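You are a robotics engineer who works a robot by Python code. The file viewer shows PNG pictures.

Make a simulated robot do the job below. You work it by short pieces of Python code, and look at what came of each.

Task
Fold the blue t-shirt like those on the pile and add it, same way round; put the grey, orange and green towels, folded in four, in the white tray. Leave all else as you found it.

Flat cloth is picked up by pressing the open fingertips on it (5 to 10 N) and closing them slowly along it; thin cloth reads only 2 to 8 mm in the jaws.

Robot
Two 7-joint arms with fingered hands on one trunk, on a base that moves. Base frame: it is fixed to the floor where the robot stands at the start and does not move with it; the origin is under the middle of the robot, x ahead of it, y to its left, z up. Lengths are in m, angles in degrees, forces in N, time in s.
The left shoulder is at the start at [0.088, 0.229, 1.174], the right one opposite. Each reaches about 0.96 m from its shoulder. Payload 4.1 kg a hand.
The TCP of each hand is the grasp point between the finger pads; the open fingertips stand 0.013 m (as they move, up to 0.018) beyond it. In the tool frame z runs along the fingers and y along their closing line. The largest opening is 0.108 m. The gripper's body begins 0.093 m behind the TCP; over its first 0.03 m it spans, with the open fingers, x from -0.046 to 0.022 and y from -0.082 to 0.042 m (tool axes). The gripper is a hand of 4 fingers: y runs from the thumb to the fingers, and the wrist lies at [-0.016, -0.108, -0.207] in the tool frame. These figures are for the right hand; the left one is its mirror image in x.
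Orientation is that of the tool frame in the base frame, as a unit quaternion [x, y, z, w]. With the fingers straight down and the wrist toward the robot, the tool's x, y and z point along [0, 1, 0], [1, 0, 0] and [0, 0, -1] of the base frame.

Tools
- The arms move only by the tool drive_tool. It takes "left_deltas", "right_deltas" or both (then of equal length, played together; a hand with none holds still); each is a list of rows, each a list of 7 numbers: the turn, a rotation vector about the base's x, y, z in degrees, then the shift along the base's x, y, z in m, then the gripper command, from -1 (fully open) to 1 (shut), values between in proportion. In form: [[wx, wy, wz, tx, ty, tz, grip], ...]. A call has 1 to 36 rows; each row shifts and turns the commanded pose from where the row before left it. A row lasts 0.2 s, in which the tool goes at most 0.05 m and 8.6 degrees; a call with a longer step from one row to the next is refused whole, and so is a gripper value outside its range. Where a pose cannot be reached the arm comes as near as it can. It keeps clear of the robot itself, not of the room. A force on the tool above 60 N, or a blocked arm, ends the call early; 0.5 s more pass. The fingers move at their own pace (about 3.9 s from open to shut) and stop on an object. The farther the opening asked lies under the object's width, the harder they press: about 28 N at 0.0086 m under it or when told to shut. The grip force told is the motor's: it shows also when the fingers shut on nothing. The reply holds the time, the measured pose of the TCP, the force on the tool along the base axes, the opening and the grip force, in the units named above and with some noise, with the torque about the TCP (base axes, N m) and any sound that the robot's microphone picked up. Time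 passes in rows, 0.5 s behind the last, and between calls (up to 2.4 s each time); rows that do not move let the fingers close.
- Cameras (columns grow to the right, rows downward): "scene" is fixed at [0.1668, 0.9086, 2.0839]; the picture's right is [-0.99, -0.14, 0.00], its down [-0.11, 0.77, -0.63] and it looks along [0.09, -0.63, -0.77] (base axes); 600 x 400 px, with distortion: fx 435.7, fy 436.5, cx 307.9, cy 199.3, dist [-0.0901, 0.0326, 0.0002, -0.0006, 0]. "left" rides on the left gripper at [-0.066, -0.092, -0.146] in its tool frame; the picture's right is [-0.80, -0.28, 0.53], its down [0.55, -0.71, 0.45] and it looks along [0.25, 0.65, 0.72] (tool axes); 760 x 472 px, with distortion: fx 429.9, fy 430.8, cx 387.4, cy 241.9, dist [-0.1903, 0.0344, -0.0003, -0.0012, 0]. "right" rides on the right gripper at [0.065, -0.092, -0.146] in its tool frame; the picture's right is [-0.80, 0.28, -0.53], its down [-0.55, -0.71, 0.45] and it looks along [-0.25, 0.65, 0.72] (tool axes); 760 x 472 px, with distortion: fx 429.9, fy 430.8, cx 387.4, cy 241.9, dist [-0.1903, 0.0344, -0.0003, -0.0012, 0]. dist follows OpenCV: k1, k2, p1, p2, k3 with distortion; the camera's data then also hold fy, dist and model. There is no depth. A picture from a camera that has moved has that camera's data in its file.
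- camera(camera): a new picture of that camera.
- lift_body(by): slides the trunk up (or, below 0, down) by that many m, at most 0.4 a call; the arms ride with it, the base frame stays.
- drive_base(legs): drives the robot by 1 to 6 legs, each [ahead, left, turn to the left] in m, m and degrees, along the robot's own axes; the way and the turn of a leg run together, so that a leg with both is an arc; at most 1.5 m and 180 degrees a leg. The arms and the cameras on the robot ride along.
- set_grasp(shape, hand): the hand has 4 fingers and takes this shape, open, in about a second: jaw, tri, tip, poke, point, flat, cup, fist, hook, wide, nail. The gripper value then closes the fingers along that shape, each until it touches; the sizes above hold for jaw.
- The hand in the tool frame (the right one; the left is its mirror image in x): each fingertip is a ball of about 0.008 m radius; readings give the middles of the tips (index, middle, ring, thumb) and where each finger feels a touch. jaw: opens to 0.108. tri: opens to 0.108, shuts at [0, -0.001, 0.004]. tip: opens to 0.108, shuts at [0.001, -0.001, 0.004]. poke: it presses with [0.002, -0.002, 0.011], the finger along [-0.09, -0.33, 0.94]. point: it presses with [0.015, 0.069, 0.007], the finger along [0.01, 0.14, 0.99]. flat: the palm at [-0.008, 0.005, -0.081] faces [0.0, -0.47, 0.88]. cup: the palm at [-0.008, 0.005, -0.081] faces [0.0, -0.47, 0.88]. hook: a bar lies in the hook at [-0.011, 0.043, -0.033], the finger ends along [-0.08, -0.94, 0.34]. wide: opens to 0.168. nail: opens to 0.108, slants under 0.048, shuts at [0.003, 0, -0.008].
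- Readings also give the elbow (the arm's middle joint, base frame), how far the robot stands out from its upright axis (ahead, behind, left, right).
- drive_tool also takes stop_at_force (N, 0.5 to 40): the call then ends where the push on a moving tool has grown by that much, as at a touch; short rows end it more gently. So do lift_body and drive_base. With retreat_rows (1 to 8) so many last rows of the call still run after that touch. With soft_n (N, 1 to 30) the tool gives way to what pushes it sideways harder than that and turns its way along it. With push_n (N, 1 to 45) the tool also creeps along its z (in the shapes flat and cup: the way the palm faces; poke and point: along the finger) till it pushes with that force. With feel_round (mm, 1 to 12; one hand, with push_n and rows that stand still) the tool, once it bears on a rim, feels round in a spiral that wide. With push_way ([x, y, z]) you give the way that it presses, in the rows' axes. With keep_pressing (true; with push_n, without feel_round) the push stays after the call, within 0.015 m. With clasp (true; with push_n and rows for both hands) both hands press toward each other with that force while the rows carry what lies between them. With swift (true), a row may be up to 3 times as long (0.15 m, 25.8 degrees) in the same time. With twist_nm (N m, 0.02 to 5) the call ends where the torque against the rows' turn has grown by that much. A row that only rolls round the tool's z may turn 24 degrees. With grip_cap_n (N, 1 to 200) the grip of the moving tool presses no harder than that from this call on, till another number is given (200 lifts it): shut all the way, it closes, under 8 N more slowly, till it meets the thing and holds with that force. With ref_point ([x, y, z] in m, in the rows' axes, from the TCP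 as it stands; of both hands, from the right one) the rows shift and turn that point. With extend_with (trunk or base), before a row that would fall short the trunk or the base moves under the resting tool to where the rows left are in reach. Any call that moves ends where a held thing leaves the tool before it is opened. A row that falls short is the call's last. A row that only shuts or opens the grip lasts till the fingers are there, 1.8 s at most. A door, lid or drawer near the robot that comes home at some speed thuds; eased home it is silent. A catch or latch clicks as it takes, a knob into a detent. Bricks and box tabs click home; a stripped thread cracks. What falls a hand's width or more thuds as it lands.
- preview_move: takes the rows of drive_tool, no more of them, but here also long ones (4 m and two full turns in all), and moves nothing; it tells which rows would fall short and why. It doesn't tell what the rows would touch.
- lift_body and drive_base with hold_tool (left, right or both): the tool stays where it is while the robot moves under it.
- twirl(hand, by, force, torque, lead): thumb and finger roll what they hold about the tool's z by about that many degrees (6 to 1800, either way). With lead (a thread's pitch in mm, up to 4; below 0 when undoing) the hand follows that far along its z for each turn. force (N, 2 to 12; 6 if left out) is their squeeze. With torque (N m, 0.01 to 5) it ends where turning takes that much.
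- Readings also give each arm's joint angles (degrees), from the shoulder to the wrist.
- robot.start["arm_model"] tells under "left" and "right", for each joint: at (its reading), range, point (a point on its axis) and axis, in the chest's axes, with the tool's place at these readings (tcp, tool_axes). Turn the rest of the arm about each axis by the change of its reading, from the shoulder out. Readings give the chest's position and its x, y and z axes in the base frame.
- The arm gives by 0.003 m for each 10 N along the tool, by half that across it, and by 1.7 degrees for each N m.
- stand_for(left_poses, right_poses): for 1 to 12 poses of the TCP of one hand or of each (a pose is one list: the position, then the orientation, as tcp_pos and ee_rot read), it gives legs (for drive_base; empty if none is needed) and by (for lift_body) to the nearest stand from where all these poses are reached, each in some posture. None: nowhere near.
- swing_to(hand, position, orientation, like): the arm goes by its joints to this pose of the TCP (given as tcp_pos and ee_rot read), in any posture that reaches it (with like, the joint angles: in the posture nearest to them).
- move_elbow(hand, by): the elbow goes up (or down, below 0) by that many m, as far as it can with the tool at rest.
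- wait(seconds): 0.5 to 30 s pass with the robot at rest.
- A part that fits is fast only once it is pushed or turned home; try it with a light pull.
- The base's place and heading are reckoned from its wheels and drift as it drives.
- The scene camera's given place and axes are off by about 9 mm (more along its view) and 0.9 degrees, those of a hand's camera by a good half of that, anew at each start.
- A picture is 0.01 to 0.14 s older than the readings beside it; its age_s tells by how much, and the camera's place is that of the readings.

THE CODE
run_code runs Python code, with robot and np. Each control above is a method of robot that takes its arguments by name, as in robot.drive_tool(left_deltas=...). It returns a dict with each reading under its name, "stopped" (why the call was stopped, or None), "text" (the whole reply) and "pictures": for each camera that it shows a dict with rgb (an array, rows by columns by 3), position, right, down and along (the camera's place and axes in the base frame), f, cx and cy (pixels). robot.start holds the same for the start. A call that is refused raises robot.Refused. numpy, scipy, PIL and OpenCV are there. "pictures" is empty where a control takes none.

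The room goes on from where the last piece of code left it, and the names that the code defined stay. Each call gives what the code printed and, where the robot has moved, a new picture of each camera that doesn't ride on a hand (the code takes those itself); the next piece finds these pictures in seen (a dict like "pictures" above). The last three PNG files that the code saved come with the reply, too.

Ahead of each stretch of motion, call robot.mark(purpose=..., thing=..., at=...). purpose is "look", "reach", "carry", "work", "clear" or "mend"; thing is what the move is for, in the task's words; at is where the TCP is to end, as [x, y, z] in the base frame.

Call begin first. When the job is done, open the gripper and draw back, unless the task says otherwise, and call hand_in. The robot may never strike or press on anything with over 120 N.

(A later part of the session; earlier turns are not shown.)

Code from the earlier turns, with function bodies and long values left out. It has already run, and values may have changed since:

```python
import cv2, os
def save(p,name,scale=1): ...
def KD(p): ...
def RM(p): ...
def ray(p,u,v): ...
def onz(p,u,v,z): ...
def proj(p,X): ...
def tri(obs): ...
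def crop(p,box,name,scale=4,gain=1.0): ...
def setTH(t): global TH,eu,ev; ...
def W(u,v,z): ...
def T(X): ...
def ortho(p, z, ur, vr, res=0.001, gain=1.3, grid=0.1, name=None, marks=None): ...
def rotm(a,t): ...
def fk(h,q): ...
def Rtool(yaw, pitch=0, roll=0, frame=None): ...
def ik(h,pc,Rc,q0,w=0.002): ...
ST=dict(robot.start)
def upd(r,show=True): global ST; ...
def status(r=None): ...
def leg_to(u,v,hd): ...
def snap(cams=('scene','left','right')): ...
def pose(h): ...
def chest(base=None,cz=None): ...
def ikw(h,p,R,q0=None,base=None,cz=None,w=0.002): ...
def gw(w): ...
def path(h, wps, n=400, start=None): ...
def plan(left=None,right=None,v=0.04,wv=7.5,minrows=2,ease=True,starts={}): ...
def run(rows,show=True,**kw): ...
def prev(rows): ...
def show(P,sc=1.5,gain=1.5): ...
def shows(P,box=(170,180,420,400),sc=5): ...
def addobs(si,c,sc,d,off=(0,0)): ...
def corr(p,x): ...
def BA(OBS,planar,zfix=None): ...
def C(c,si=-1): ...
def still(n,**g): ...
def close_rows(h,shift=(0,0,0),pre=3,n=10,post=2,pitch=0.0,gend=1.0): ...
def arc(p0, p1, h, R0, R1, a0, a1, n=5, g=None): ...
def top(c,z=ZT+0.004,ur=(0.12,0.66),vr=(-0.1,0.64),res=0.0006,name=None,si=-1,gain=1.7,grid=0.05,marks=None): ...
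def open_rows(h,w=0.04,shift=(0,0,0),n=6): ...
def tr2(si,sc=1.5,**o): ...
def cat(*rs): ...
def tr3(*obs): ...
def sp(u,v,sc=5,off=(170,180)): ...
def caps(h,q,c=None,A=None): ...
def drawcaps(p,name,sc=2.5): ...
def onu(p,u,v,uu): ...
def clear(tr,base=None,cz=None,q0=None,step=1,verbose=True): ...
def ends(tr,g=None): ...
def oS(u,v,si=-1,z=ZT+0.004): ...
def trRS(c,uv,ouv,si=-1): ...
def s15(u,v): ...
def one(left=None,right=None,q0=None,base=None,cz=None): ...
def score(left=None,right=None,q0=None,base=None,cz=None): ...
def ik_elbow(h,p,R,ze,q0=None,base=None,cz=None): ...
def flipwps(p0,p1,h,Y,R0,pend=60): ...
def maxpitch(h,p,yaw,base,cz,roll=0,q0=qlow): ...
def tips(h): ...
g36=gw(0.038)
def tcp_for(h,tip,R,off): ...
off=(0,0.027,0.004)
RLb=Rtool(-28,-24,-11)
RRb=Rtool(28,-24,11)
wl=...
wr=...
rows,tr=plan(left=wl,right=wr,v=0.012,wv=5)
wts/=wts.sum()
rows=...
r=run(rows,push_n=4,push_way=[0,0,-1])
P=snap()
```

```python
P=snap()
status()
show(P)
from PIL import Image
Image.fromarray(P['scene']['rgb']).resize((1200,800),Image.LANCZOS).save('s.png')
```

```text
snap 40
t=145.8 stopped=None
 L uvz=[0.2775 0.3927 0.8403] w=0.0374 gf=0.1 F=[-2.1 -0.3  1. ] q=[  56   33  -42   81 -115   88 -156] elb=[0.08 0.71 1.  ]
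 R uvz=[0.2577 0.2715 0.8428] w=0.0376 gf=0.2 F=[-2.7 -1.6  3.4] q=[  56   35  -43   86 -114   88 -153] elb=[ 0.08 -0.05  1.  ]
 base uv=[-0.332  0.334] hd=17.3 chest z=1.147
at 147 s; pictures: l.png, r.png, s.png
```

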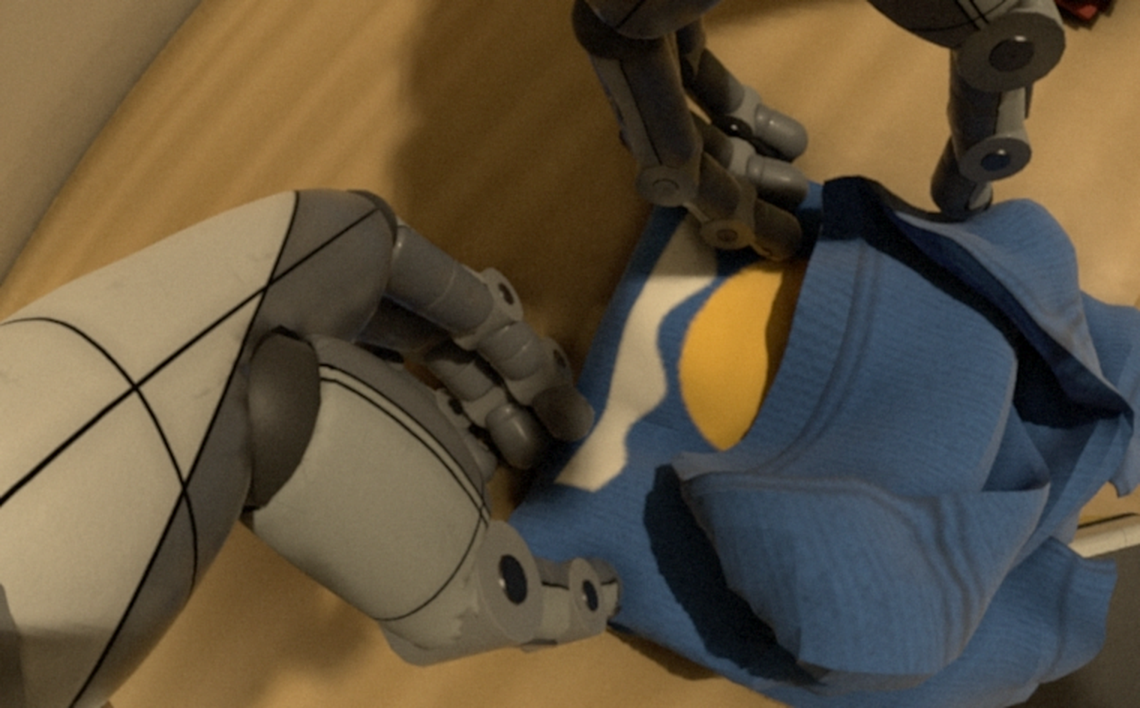

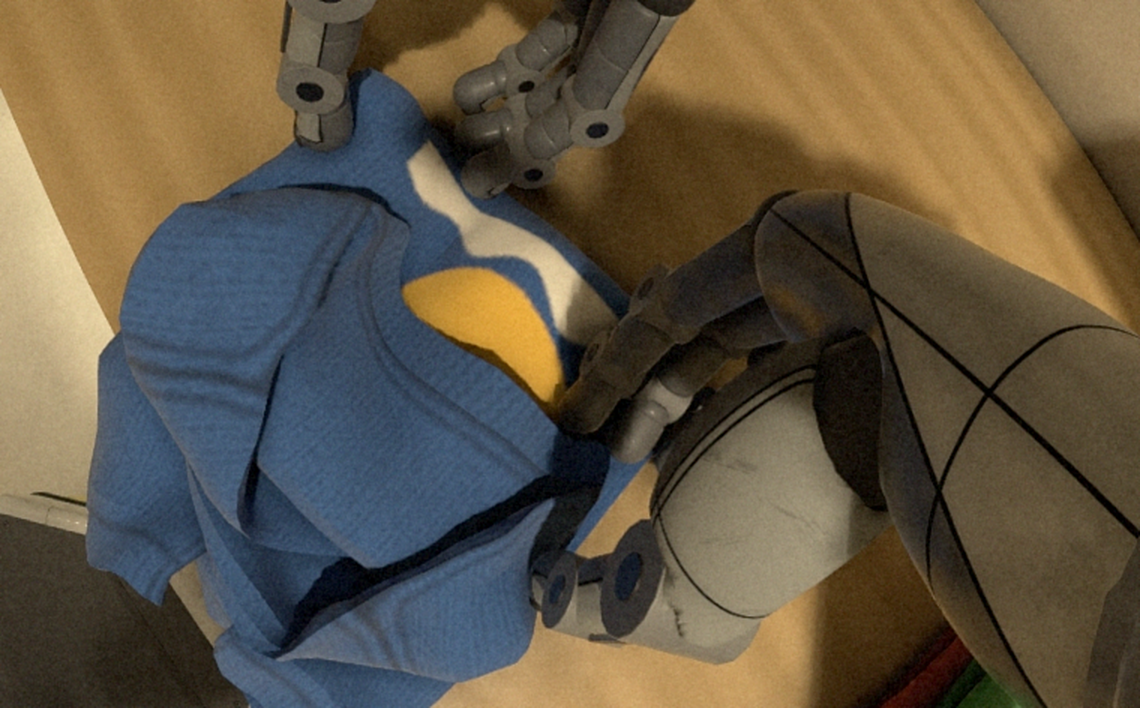

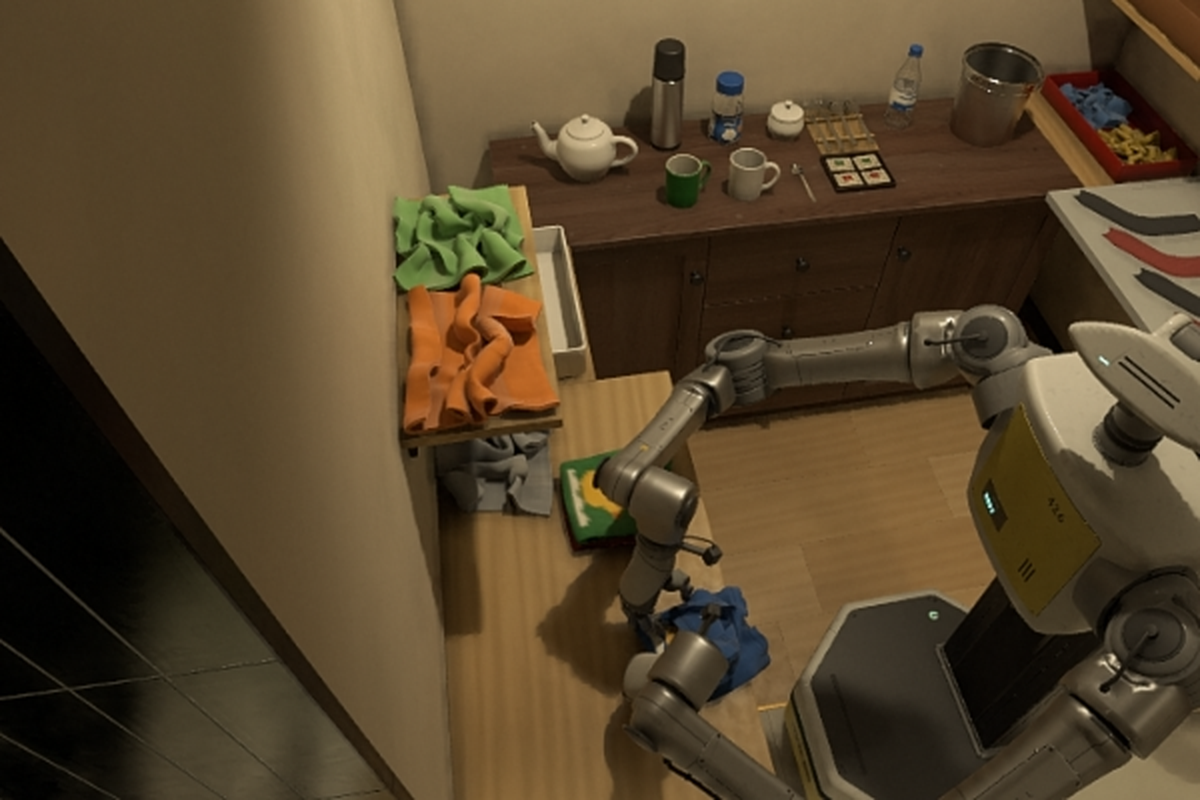

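```python
print(tips('left'));print(tips('right'))
top('left',z=0.85,ur=(0.08,0.36),vr=(0.2,0.46),res=0.0003)
top('right',z=0.85,ur=(0.08,0.36),vr=(0.2,0.46),res=0.0003)
crop(P['scene'],(290,260,410,380),'s.png',8,1.4)
```

```text
[array([0.2925, 0.3734, 0.8284]), array([0.3016, 0.3899, 0.8232]), array([0.3098, 0.4051, 0.8249]), array([0.2559, 0.4059, 0.8483])]
[array([0.2727, 0.2899, 0.831 ]), array([0.2797, 0.2735, 0.8277]), array([0.29  , 0.2589, 0.8261]), array([0.235 , 0.2577, 0.8512])]
at 147 s; pictures: top_left.png, top_right.png, s.png
```

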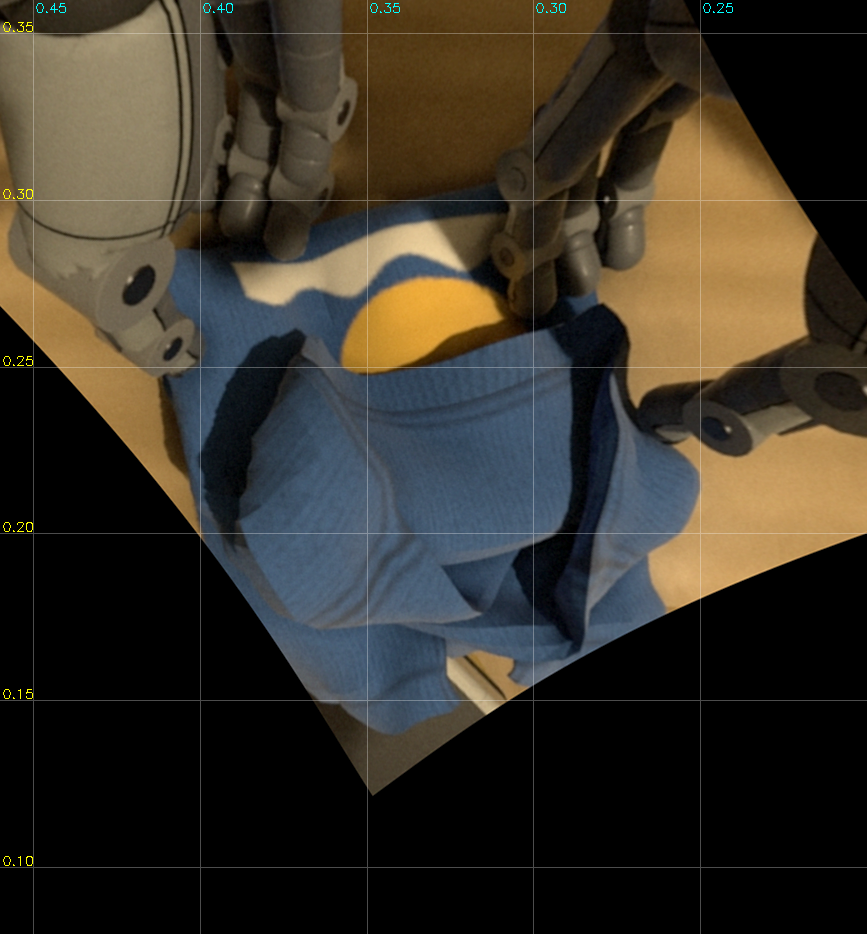

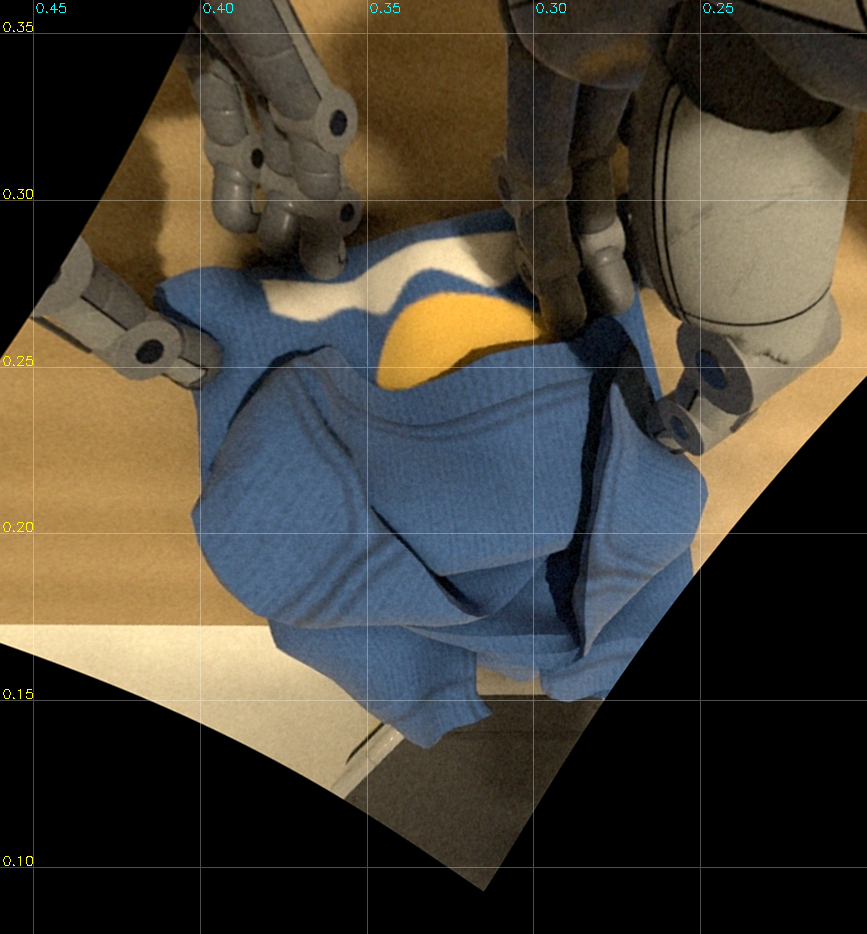

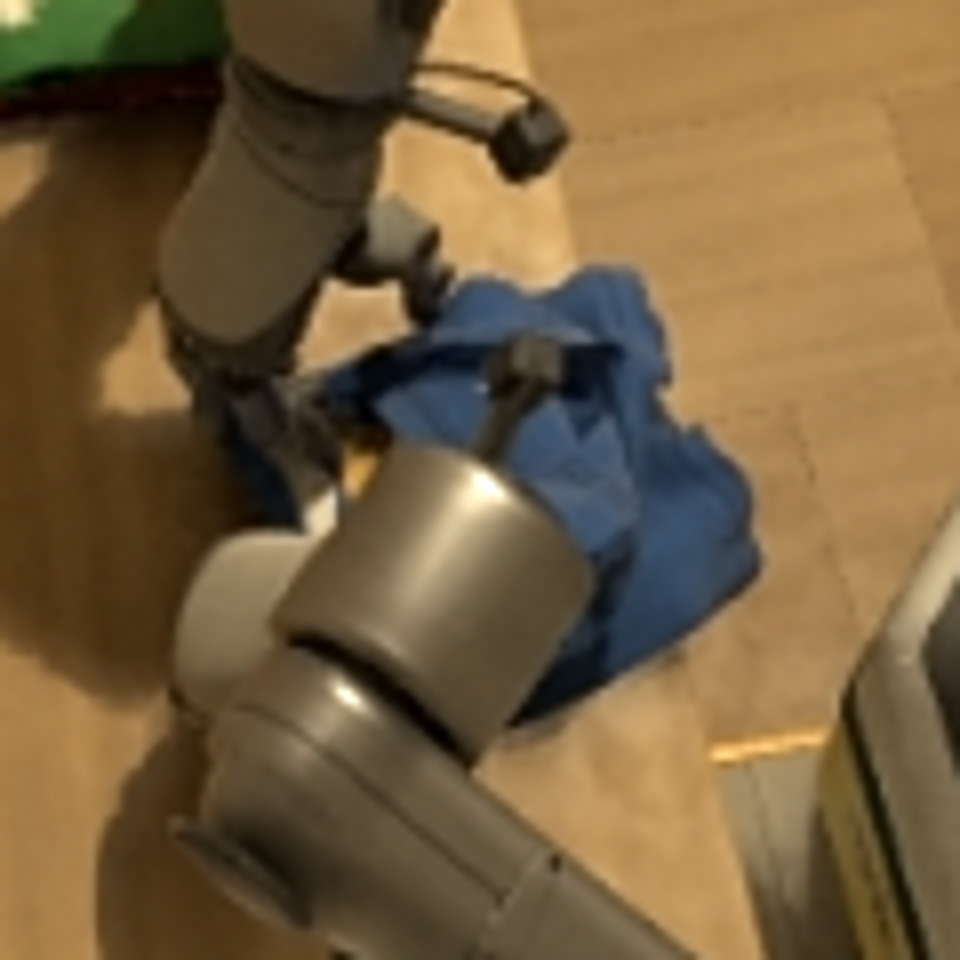

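```python
from scipy import ndimage as ndi
def sweep(cams,ur,vr,zs,res=0.0006,win=13,name='h.png',zr=None,sc=2):
    best=None;S=[];ims=[]
    for z in zs:
        G=[];I=[]
        for c,si in cams:
            im=ortho(C(c,si),z,ur,vr,res,1.5,0).astype(np.float32);I.append(im)
            g=np.log(im.mean(2)+10);g=ndi.gaussian_filter(g,0.8)-ndi.gaussian_filter(g,6);G.append(g)
        s=0;k=0
        for i in range(len(G)):
            for j in range(i+1,len(G)):
                f=lambda a: ndi.gaussian_filter(a,win/2.5)
                s=s+f(G[i]*G[j])/np.sqrt(f(G[i]**2)*f(G[j]**2)+1e-9);k+=1
        S.append(s/k);ims.append(I[0].astype(np.uint8))
    S=np.array(S);k=S.argmax(0);Z=np.array(zs)[k];Q=S.max(0);ims=np.array(ims)
    tex=np.take_along_axis(ims,k[None,...,None],0)[0]
    zr=zr or (zs[0],zs[-1])
    col=cv2.applyColorMap(np.clip((Z-zr[0])/(zr[1]-zr[0])*255,0,255).astype(np.uint8),cv2.COLORMAP_JET)[...,::-1].copy();col[Q<0.55]=0
    o=[cv2.resize(a,None,fx=sc,fy=sc,interpolation=cv2.INTER_NEAREST) for a in(tex,col)]
    for u in np.arange(np.ceil(ur[0]/0.02)*0.02,ur[1],0.02):
        for v in np.arange(np.ceil(vr[0]/0.02)*0.02,vr[1],0.02):
            r=min(int((ur[1]-u)/res),Z.shape[0]-1);c=min(int((vr[1]-v)/res),Z.shape[1]-1)
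            if Q[r,c]>0.55: cv2.putText(o[0],'%d'%round((Z[r,c]-0.813)*1000),(c*sc-8,r*sc+4),0,0.42,(255,255,255),1)
    for a in o:
        for u in np.arange(np.ceil(ur[0]/0.04)*0.04,ur[1],0.04): cv2.putText(a,'%.2f'%u,(2,int((ur[1]-u)/res*sc)+4),0,0.45,(255,255,0),1)
        for v in np.arange(np.ceil(vr[0]/0.04)*0.04,vr[1],0.04): cv2.putText(a,'%.2f'%v,(int((vr[1]-v)/res*sc)-16,12),0,0.45,(0,255,255),1)
    Image.fromarray(np.hstack(o)).save(name);return Z,Q
Z,Q=sweep([('left',-1),('right',-1)],(0.12,0.32),(0.235,0.43),np.arange(0.80,0.895,0.0015),res=0.0005)
```

```text
at 147 s; pictures: h.png
```

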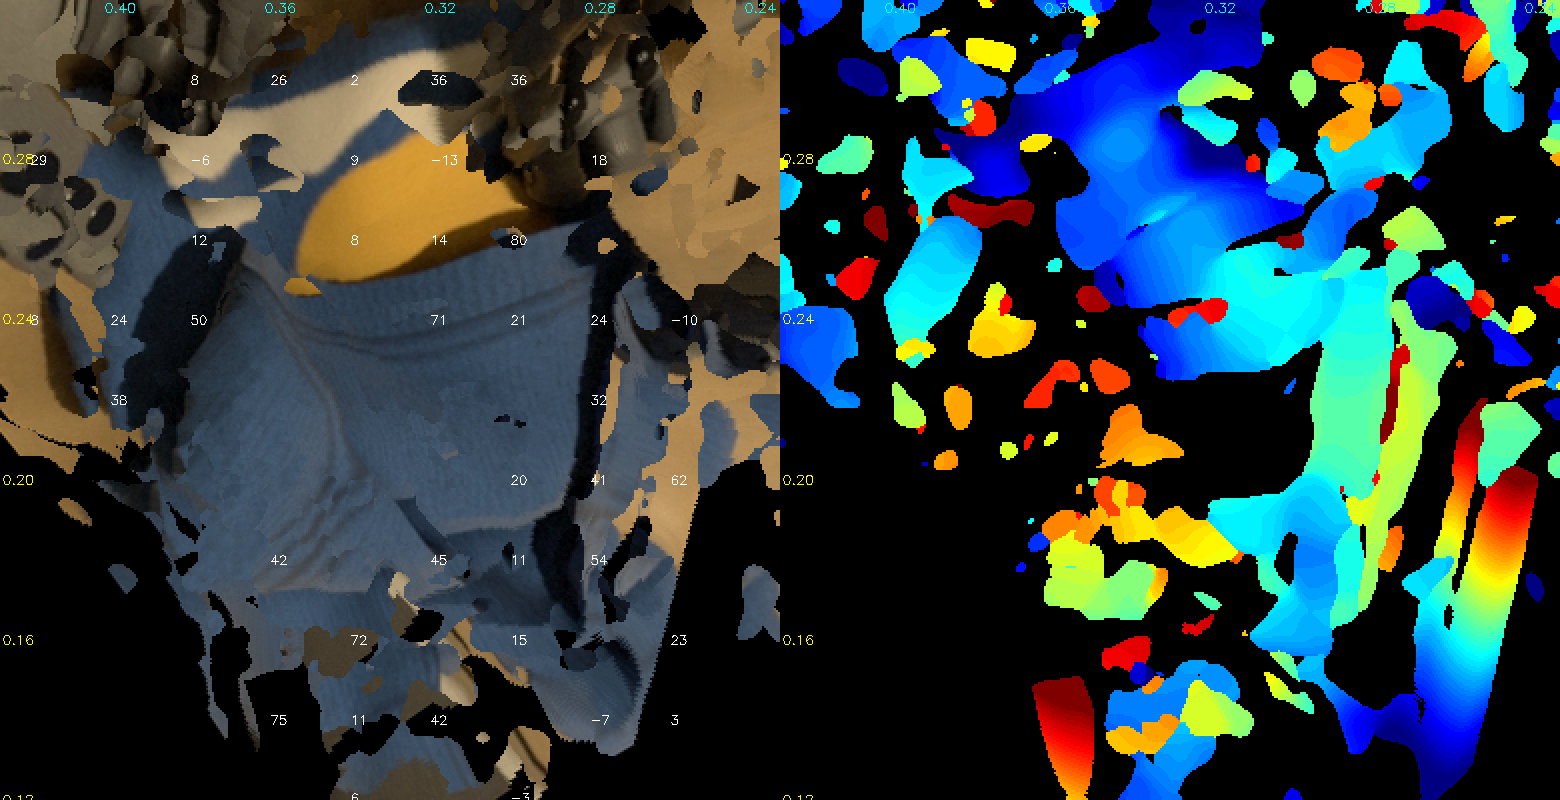

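```python
tr2(-1,L=(678,455),R=(402,213))   # left collar tip
tr2(-1,L=(825,182),R=(610,455))
tr2(-1,L=(1130,412),R=(280,657))
tr2(-1,L=(1047,488),R=(248,535))
tr2(-1,L=(1015,362),R=(372,566))
tr2(-1,L=(886,208),R=(552,500))
tr2(-1,L=(722,450),R=(405,288))
tr2(-1,L=(600,490),R=(410,160))
crop(P['left'],(380,80,760,472),'l.png',3,1.7)
crop(P['right'],(40,80,460,472),'r.png',3,1.7)
```

```text
[0.2578 0.3655 0.8499] [0.001, 0.001]
[0.2691 0.2748 0.84  ] [0.0014, 0.0014]
[0.1631 0.2844 0.8447] [0.0002, 0.0002]
[0.1737 0.3153 0.8437] [0.0003, 0.0003]
[0.1963 0.2894 0.8381] [0.0008, 0.0008]
[0.2482 0.2749 0.8448] [0.0028, 0.0028]
[0.2512 0.3559 0.8175] [0.001, 0.001]
[0.2724 0.3866 0.8342] [0.0002, 0.0002]
at 147 s; pictures: l.png, r.png
```

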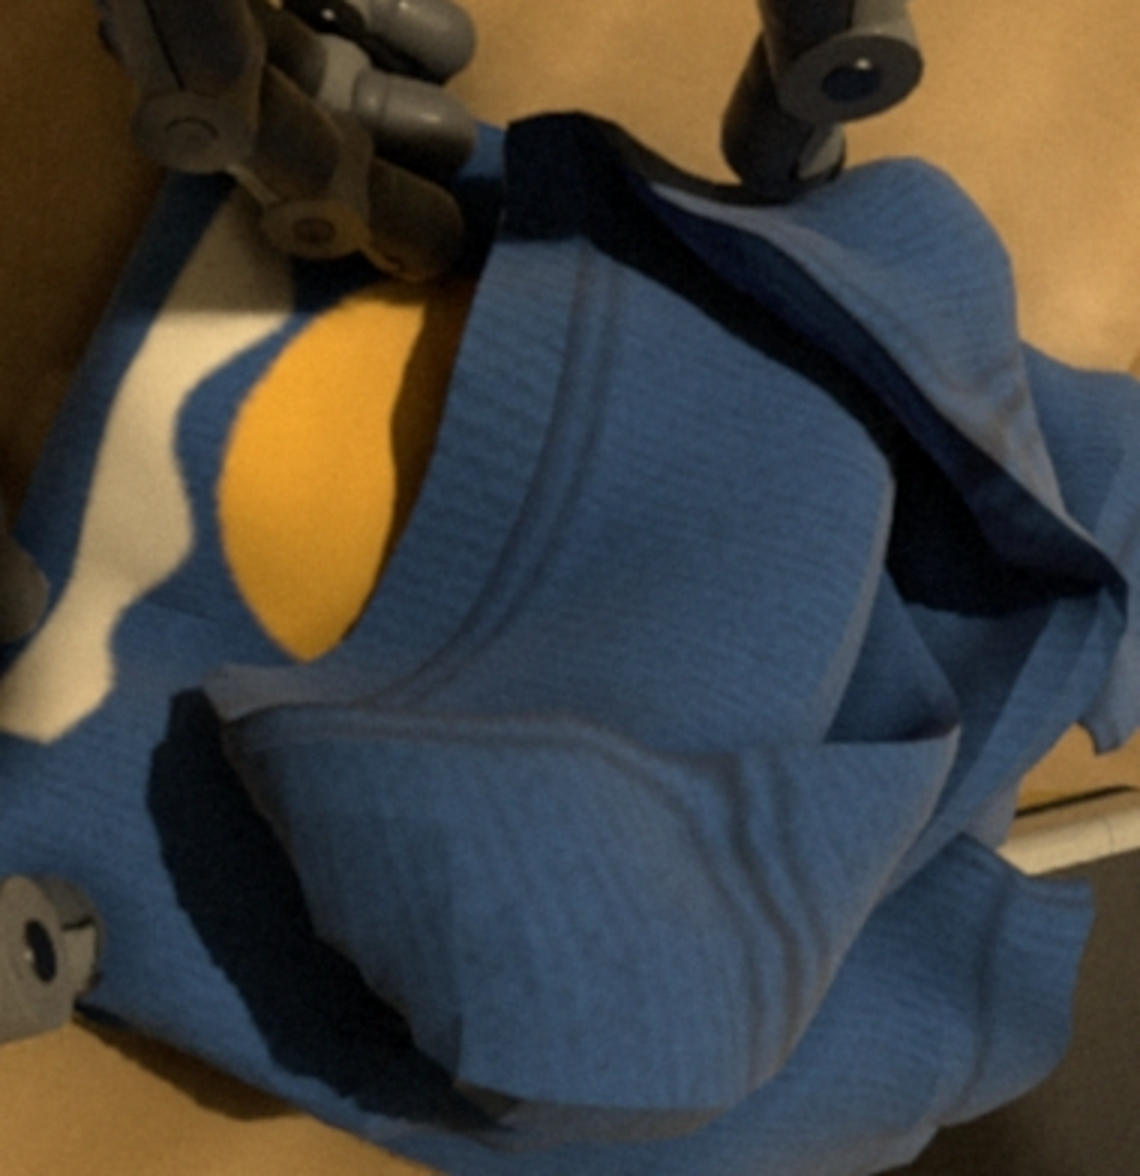

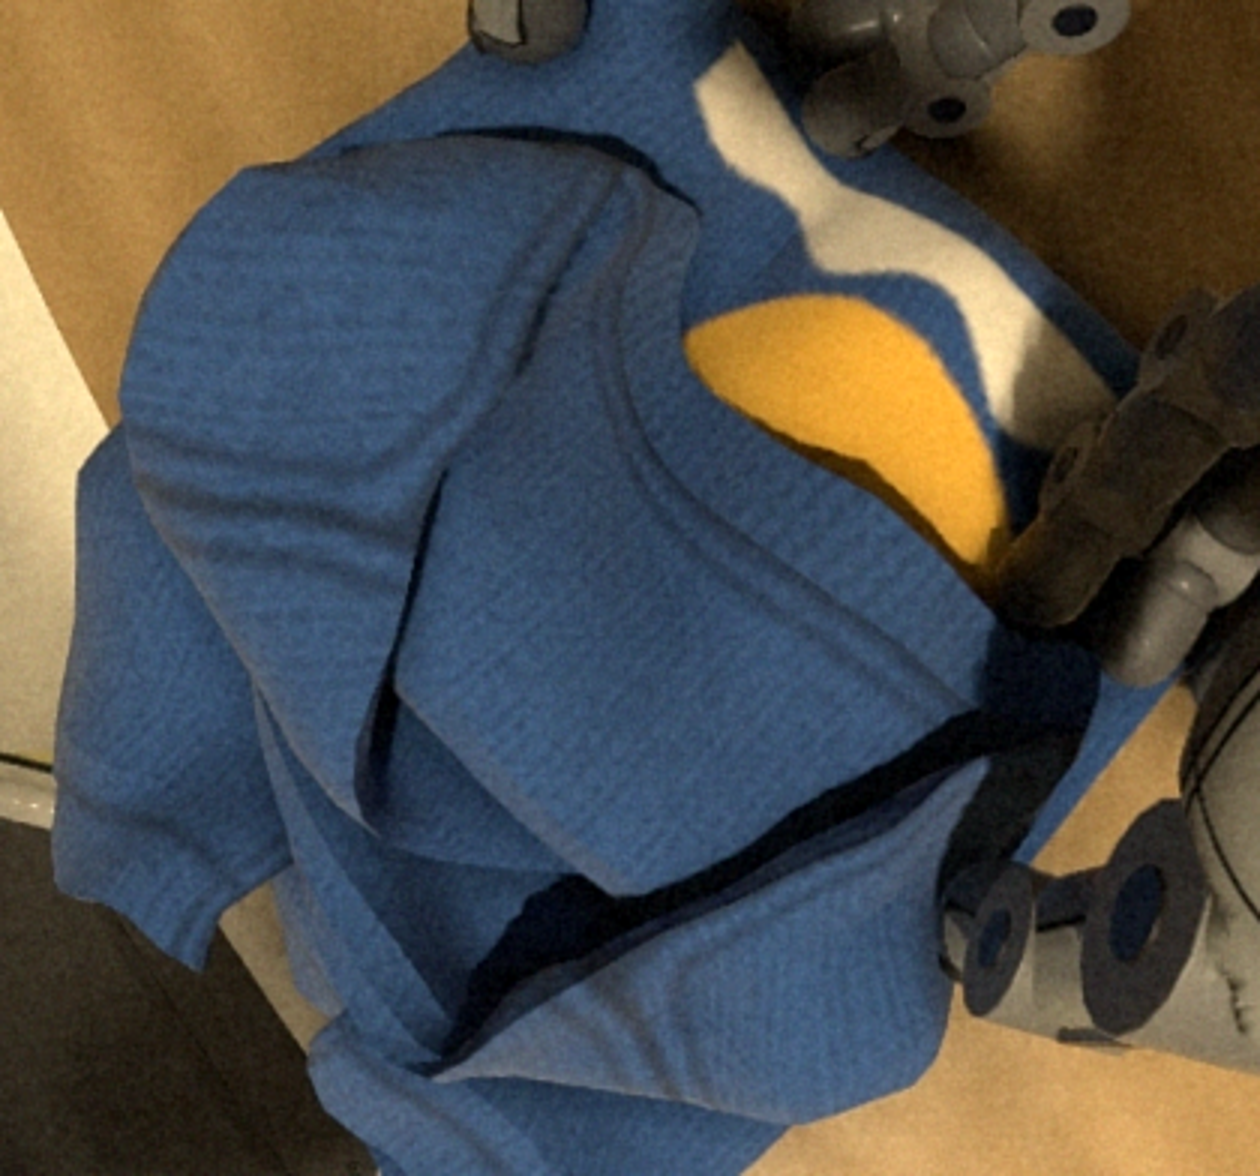

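```python
print(ST['left_fingertips'],ST['right_fingertips'])
def offs(h,w):
    s=1 if h=='right' else -1
    y=w/2+0.008
    return np.array([[0.009*s,y,0.007],[-0.01*s,y,0.007],[-0.028*s,y,0.003],[-0.002*s,-y,0.005]])
def at(h,pc,ypr,w):
    R=Rtool(*ypr);o=offs(h,w);c=(o[0]+o[1])/2
    p=np.array(pc)-T(R@c)
    return p,np.array([p+T(R@x) for x in o])
for yl,yr in [((-22,-16,-14),(22,-16,14)),((-20,-18,-16),(24,-12,14)),((-25,-14,-12),(25,-14,12)),((-20,-15,-16),(20,-15,16))]:
    pl,tl=at('left',(0.262,0.366,0.833),yl,0.048);pr,tr_=at('right',(0.274,0.288,0.831),yr,0.048)
    print(yl,yr,pl.round(3),pr.round(3));print(tl.round(3).tolist());print(tr_.round(3).tolist())
    one(left=(pl,yl),right=(pr,yr))
```

```text
[[-0.0094, 0.0252, 0.0037], [0.0099, 0.0275, 0.0047], [0.0266, 0.027, -0.0001], [0.002, -0.0264, 0.0026]] [[0.0086, 0.0248, 0.0037], [-0.0095, 0.0247, 0.0039], [-0.027, 0.0274, 0.0011], [-0.0021, -0.0276, 0.0026]]
(-22, -16, -14) (22, -16, 14) [0.236 0.378 0.848] [0.248 0.276 0.846]
[[0.259, 0.357, 0.835], [0.265, 0.375, 0.831], [0.272, 0.392, 0.83], [0.206, 0.391, 0.852]]
[[0.271, 0.297, 0.833], [0.277, 0.279, 0.829], [0.284, 0.262, 0.828], [0.218, 0.263, 0.85]]
n 1 short {} {'arms': (np.float64(0.042), 'cam', 'cam', 0)} {'left': array([  50.,   36.,  -39.,   97., -120.,   85., -142.]), 'right': array([  50.,   38.,  -40.,   95., -118.,   83., -144.])}
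(-20, -18, -16) (24, -12, 14) [0.236 0.377 0.849] [0.247 0.275 0.844]
[[0.26, 0.357, 0.835], [0.264, 0.375, 0.831], [0.27, 0.392, 0.829], [0.206, 0.389, 0.854]]
[[0.271, 0.297, 0.833], [0.277, 0.279, 0.829], [0.285, 0.263, 0.828], [0.218, 0.261, 0.846]]
n 1 short {} {'arms': (np.float64(0.048), 'fing', 'fing', 0)} {'left': array([  50.,   36.,  -38.,   96., -119.,   85., -140.]), 'right': array([  48.,   39.,  -39.,   98., -119.,   79., -146.])}
(-25, -14, -12) (25, -14, 12) [0.236 0.379 0.847] [0.248 0.275 0.845]
[[0.259, 0.357, 0.835], [0.265, 0.375, 0.831], [0.273, 0.391, 0.831], [0.207, 0.394, 0.85]]
[[0.271, 0.297, 0.833], [0.277, 0.279, 0.829], [0.285, 0.263, 0.829], [0.219, 0.26, 0.848]]
n 1 short {} {'arms': (np.float64(0.044), 'fing', 'fing', 0)} {'left': array([  50.,   36.,  -39.,   98., -121.,   84., -145.]), 'right': array([  51.,   38.,  -40.,   96., -119.,   81., -147.])}
(-20, -15, -16) (20, -15, 16) [0.235 0.377 0.848] [0.247 0.277 0.846]
[[0.26, 0.357, 0.836], [0.264, 0.375, 0.83], [0.271, 0.392, 0.829], [0.205, 0.389, 0.851]]
[[0.272, 0.297, 0.834], [0.276, 0.279, 0.828], [0.283, 0.262, 0.827], [0.217, 0.265, 0.849]]
n 1 short {} {'arms': (np.float64(0.05), 'cam', 'cam', 0)} {'left': array([  48.,   36.,  -37.,   99., -121.,   84., -140.]), 'right': array([  49.,   38.,  -39.,   96., -119.,   81., -142.])}
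at 147 s; pictures: none, as the robot has not moved
```

```python
yl,yr=(-19,-16,-15),(19,-16,15);w=0.048;g=gw(w)
RL,RR=Rtool(*yl),Rtool(*yr)
pl0,_=at('left',(0.292,0.372,0.848),yl,w);pl1,_=at('left',(0.277,0.365,0.838),yl,w);pl2,tl=at('left',(0.262,0.364,0.835),yl,w)
pr0,_=at('right',(0.290,0.286,0.846),yr,w);pr1,_=at('right',(0.284,0.289,0.838),yr,w);pr2,tr_=at('right',(0.273,0.289,0.834),yr,w)
pl0=pl0+[0,0,0.004];pr0=pr0+[0,0,0.004]
print(tl.round(3).tolist(),tr_.round(3).tolist())
cl=T(pose('left')[0]);cr=T(pose('right')[0])
rows,tr=plan(left=[(cl+[0.002,0,0.014],None,None),(pl0,Rtool(-22,-21,-14),g),(pl1,RL,g),(pl2,RL,g)],right=[(cr+[0.005,0,0.014],None,None),(pr0,Rtool(22,-21,14),g),(pr1,RR,g),(pr2,RR,g)],v=0.008,wv=3)
clear(tr);r=prev(rows)
def drawtips(tr,w,names=('left','right'),step=1):
    for c in names:
        p=C(c,-1);im=np.clip(np.asarray(p['rgb']).astype(float)*1.4,0,255).astype(np.uint8);im=cv2.resize(im,None,fx=1.5,fy=1.5)
        for h in tr:
            for i in range(0,len(tr[h][0]),step):
                X=tr[h][0][i]+offs(h,w)@tr[h][1][i].T
                for k,q in enumerate(proj(p,X)):
                    cv2.circle(im,(int(q[0]*1.5),int(q[1]*1.5)),6 if i==len(tr[h][0])-1 else 2,(255,0,0) if k==3 else (0,255,0),-1)
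        Image.fromarray(im).save(c[0]+'.png')
drawtips(tr,w)
```

```text
[[0.26, 0.355, 0.837], [0.264, 0.373, 0.833], [0.27, 0.39, 0.832], [0.205, 0.386, 0.854]] [[0.271, 0.298, 0.836], [0.275, 0.28, 0.832], [0.281, 0.263, 0.831], [0.216, 0.267, 0.853]]
n 13 short {} {('right', 'shelf'): (np.float64(0.056), 'wrist', 4), 'arms': (np.float64(0.035), 'cam', 'cam', 6)} {'left': array([  50.,   36.,  -39.,   98., -121.,   85., -138.]), 'right': array([  50.,   38.,  -40.,   96., -119.,   83., -140.])}
12 rows; every row is in reach
left fingertips at the last pose, as now bent (base frame): [[0.136, 0.419, 0.841], [0.136, 0.437, 0.837], [0.137, 0.454, 0.836], [0.085, 0.43, 0.854]]
right fingertips at the last pose, as now bent (base frame): [[0.165, 0.362, 0.839], [0.175, 0.347, 0.834], [0.185, 0.333, 0.832], [0.129, 0.322, 0.852]]
at 147 s; pictures: scene, l.png, r.png
```

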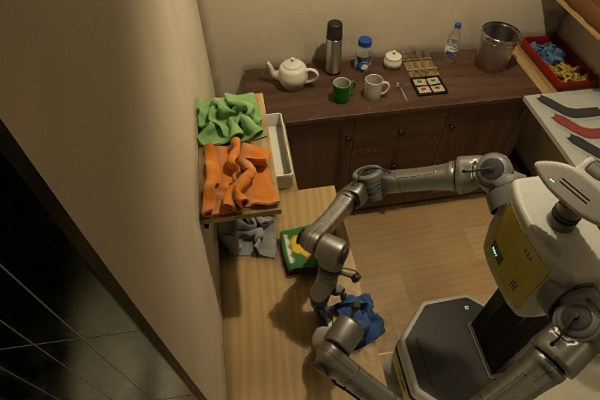

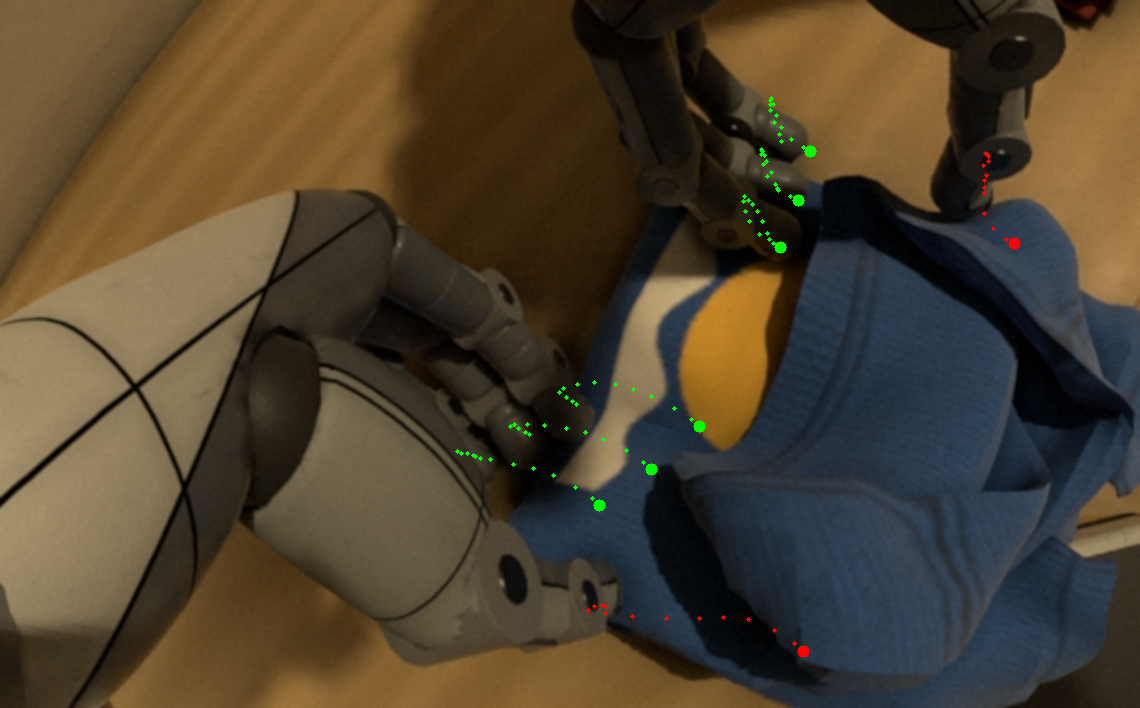

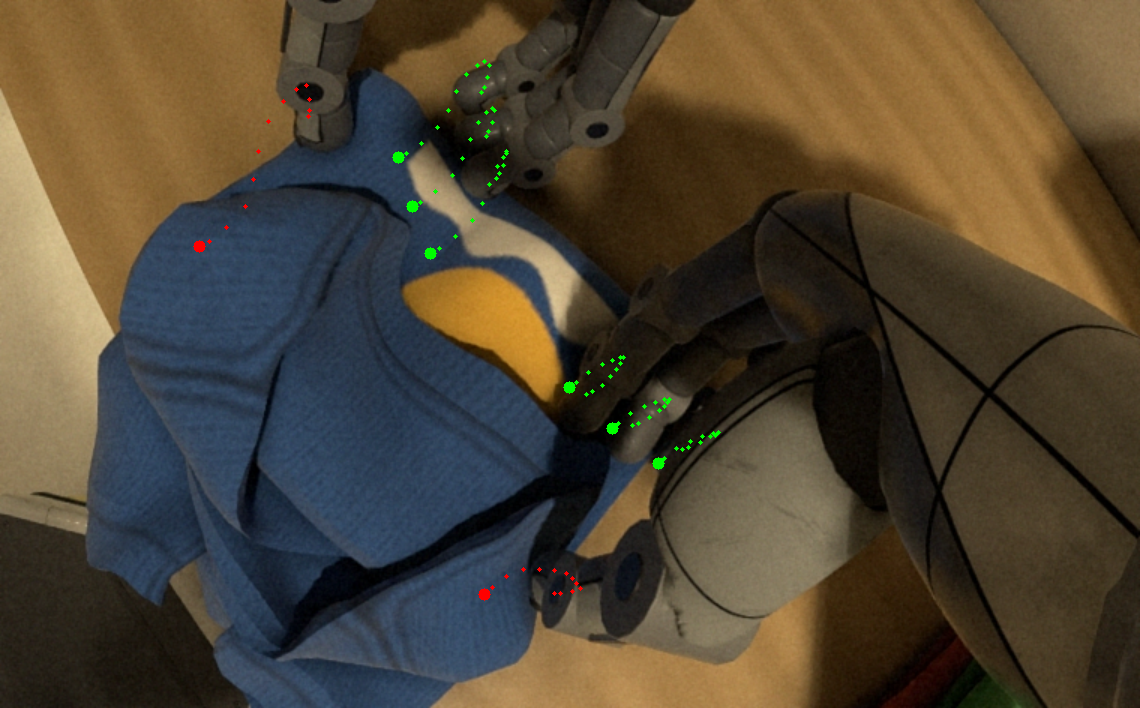

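```python
yl0,yl=(-22,-31,-16),(-20,-22,-16);yr=(19,-17,15)
pl0,_=at('left',(0.287,0.371,0.852),(-24,-29,-15),w);pl1,_=at('left',(0.274,0.366,0.838),yl0,w);pl2,_=at('left',(0.257,0.364,0.835),yl0,w);pl3,tl=at('left',(0.256,0.364,0.834),yl,w)
pr0,_=at('right',(0.286,0.286,0.846),(22,-21,14),w);pr1,_=at('right',(0.283,0.289,0.840),(20,-20,15),w);pr2,_=at('right',(0.272,0.290,0.835),(20,-20,15),w);pr3,tr_=at('right',(0.269,0.290,0.833),yr,w)
print(tl.round(3).tolist(),tr_.round(3).tolist())
rows,tr=plan(left=[(cl+[0.002,0,0.016],Rtool(-27,-26,-12),None),(pl0,Rtool(-24,-29,-15),g),(pl1,Rtool(*yl0),g),(pl2,Rtool(*yl0),g),(pl3,Rtool(*yl),g)],
  right=[(cr+[0.005,0,0.014],Rtool(26,-23,12),None),(pr0,Rtool(22,-21,14),g),(pr1,Rtool(20,-20,15),g),(pr2,Rtool(20,-20,15),g),(pr3,Rtool(*yr),g)],v=0.008,wv=3)
clear(tr);r=prev(rows)
if 'every row' in r['text']:
    robot.mark(purpose='mend',thing='blue t-shirt',at=list(W(*pl3)))
    run(rows)
    print(tips('left'),tips('right'))
    P=snap();show(P)
```

```text
[[0.254, 0.355, 0.836], [0.258, 0.373, 0.832], [0.264, 0.39, 0.831], [0.201, 0.386, 0.859]] [[0.267, 0.299, 0.835], [0.271, 0.281, 0.831], [0.277, 0.264, 0.83], [0.212, 0.268, 0.853]]
n 16 short {} {('right', 'shelf'): (np.float64(0.057), 'wrist', 4), 'arms': (np.float64(0.022), 'cam', 'cam', 11)} {'left': array([  51.,   35.,  -39.,   94., -116.,   88., -140.]), 'right': array([  51.,   38.,  -40.,   96., -118.,   83., -140.])}
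15 rows; every row is in reach
left fingertips at the last pose, as now bent (base frame): [[0.131, 0.418, 0.841], [0.131, 0.435, 0.836], [0.131, 0.452, 0.835], [0.082, 0.43, 0.859]]
right fingertips at the last pose, as now bent (base frame): [[0.161, 0.361, 0.838], [0.171, 0.346, 0.833], [0.181, 0.332, 0.831], [0.125, 0.321, 0.852]]
t=149.8 stopped=None
 L uvz=[0.2314 0.3747 0.8525] w=0.0468 gf=0.1 F=[-0.8 -0.2  1.2] q=[  52   35  -40   95 -116   88 -138] elb=[0.06 0.73 0.98]
 R uvz=[0.2428 0.2788 0.847 ] w=0.0454 gf=0.1 F=[-0.6  0.5  0.4] q=[  51   38  -41   97 -118   83 -139] elb=[ 0.05 -0.08  0.99]
 base uv=[-0.332  0.334] hd=17.3 chest z=1.147
[array([0.255 , 0.3561, 0.8397]), array([0.2586, 0.3719, 0.8349]), array([0.2653, 0.39  , 0.8336]), array([0.204 , 0.387 , 0.8613])] [array([0.2676, 0.2976, 0.8367]), array([0.2719, 0.2798, 0.8319]), array([0.2785, 0.2637, 0.8309]), array([0.2141, 0.2667, 0.8532])]
snap 41
at 150 s; pictures: scene, l.png, r.png
```

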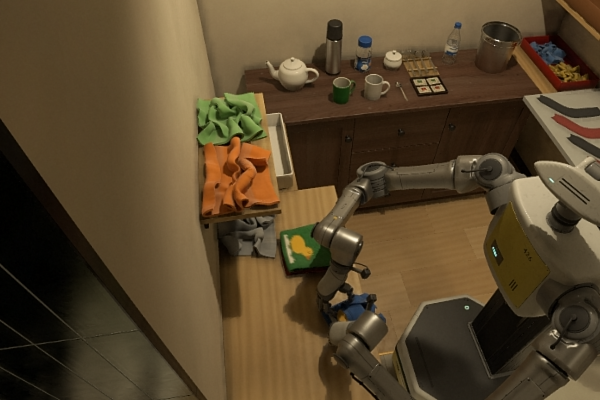

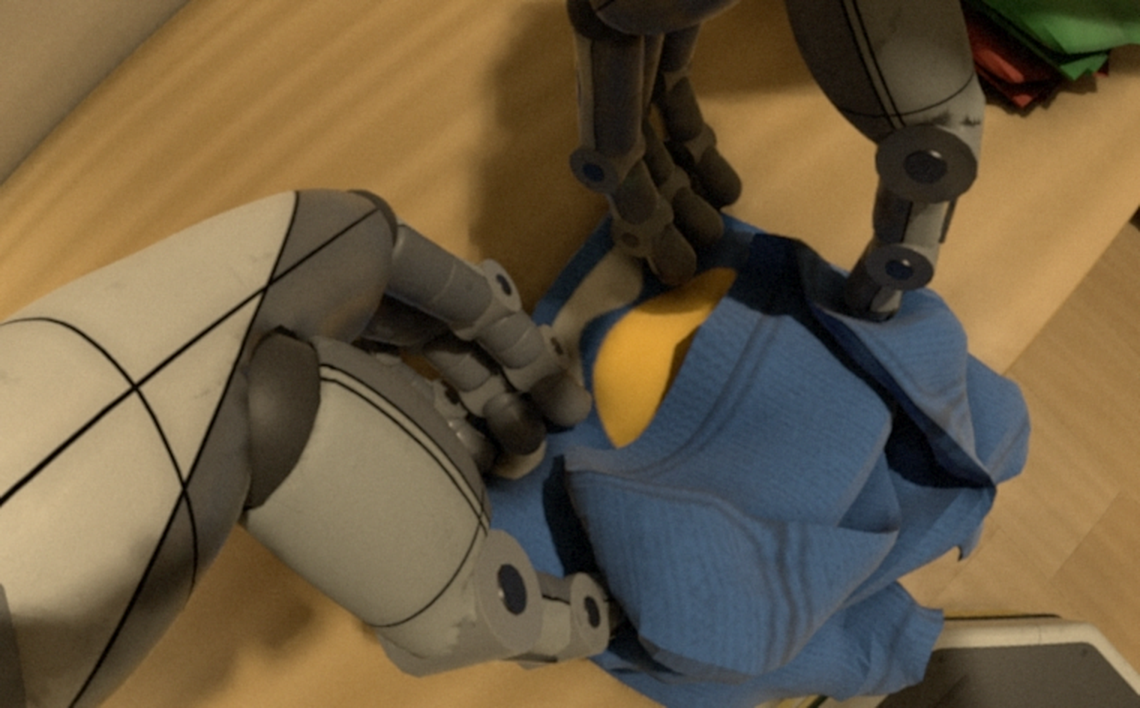

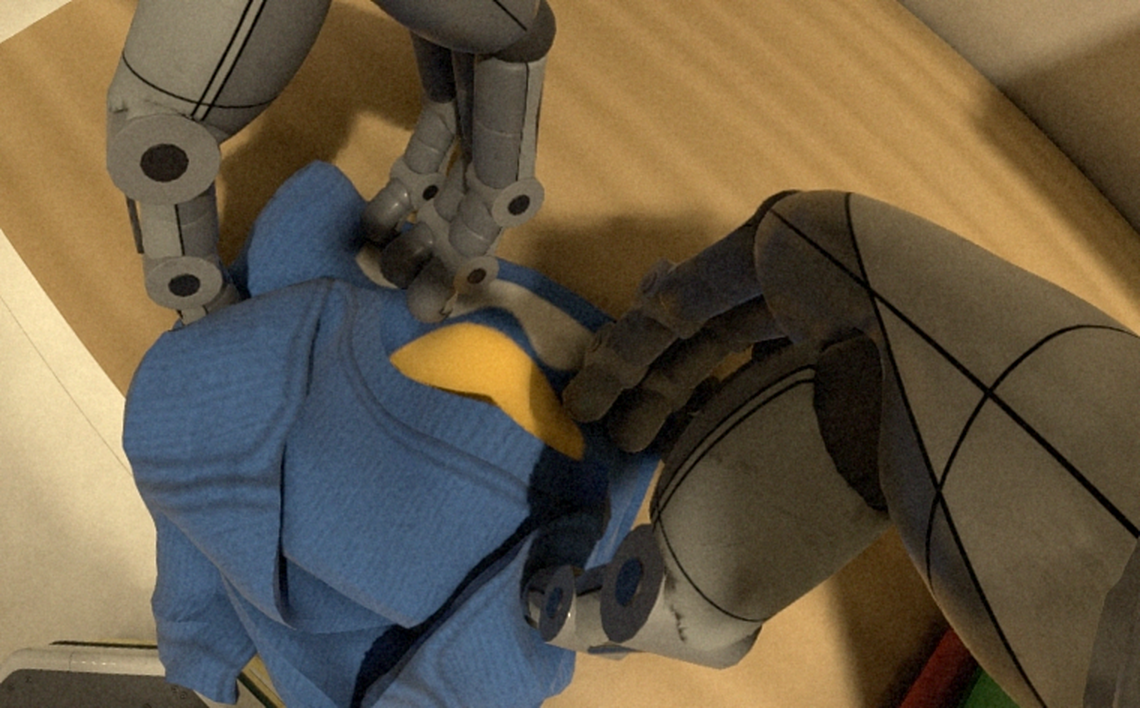

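```python
tr2(-1,L=(566,456),R=(402,295))   # left collar tip
tr2(-1,L=(570,475),R=(335,278))
tr2(-1,L=(755,235),R=(605,470))
tr2(-1,L=(895,532),R=(282,628))
tr2(-1,L=(892,413),R=(388,625))
tr2(-1,L=(622,446),R=(390,358))
tr2(-1,L=(735,270),R=(582,458))
tr2(-1,L=(640,640),R=(165,332))
crop(P['left'],(300,120,700,472),'l.png',3,1.7)
crop(P['right'],(60,90,460,472),'r.png',3,1.7)
top('right',z=0.86,ur=(0.08,0.34),vr=(0.2,0.46),res=0.0003)
```

```text
[0.2507 0.3688 0.8202] [0.0029, 0.0029]
[0.2331 0.3698 0.8604] [0.0007, 0.0007]
[0.2503 0.279  0.848 ] [0.0019, 0.0019]
[0.1594 0.3138 0.8445] [0.0016, 0.0016]
[0.1825 0.2942 0.8583] [0.0036, 0.0036]
[0.2354 0.3532 0.8245] [0.0012, 0.0012]
[0.252  0.2859 0.8316] [0.0007, 0.0007]
[0.1896 0.3826 0.8731] [0.0004, 0.0004]
at 150 s; pictures: l.png, r.png, top_right.png
```

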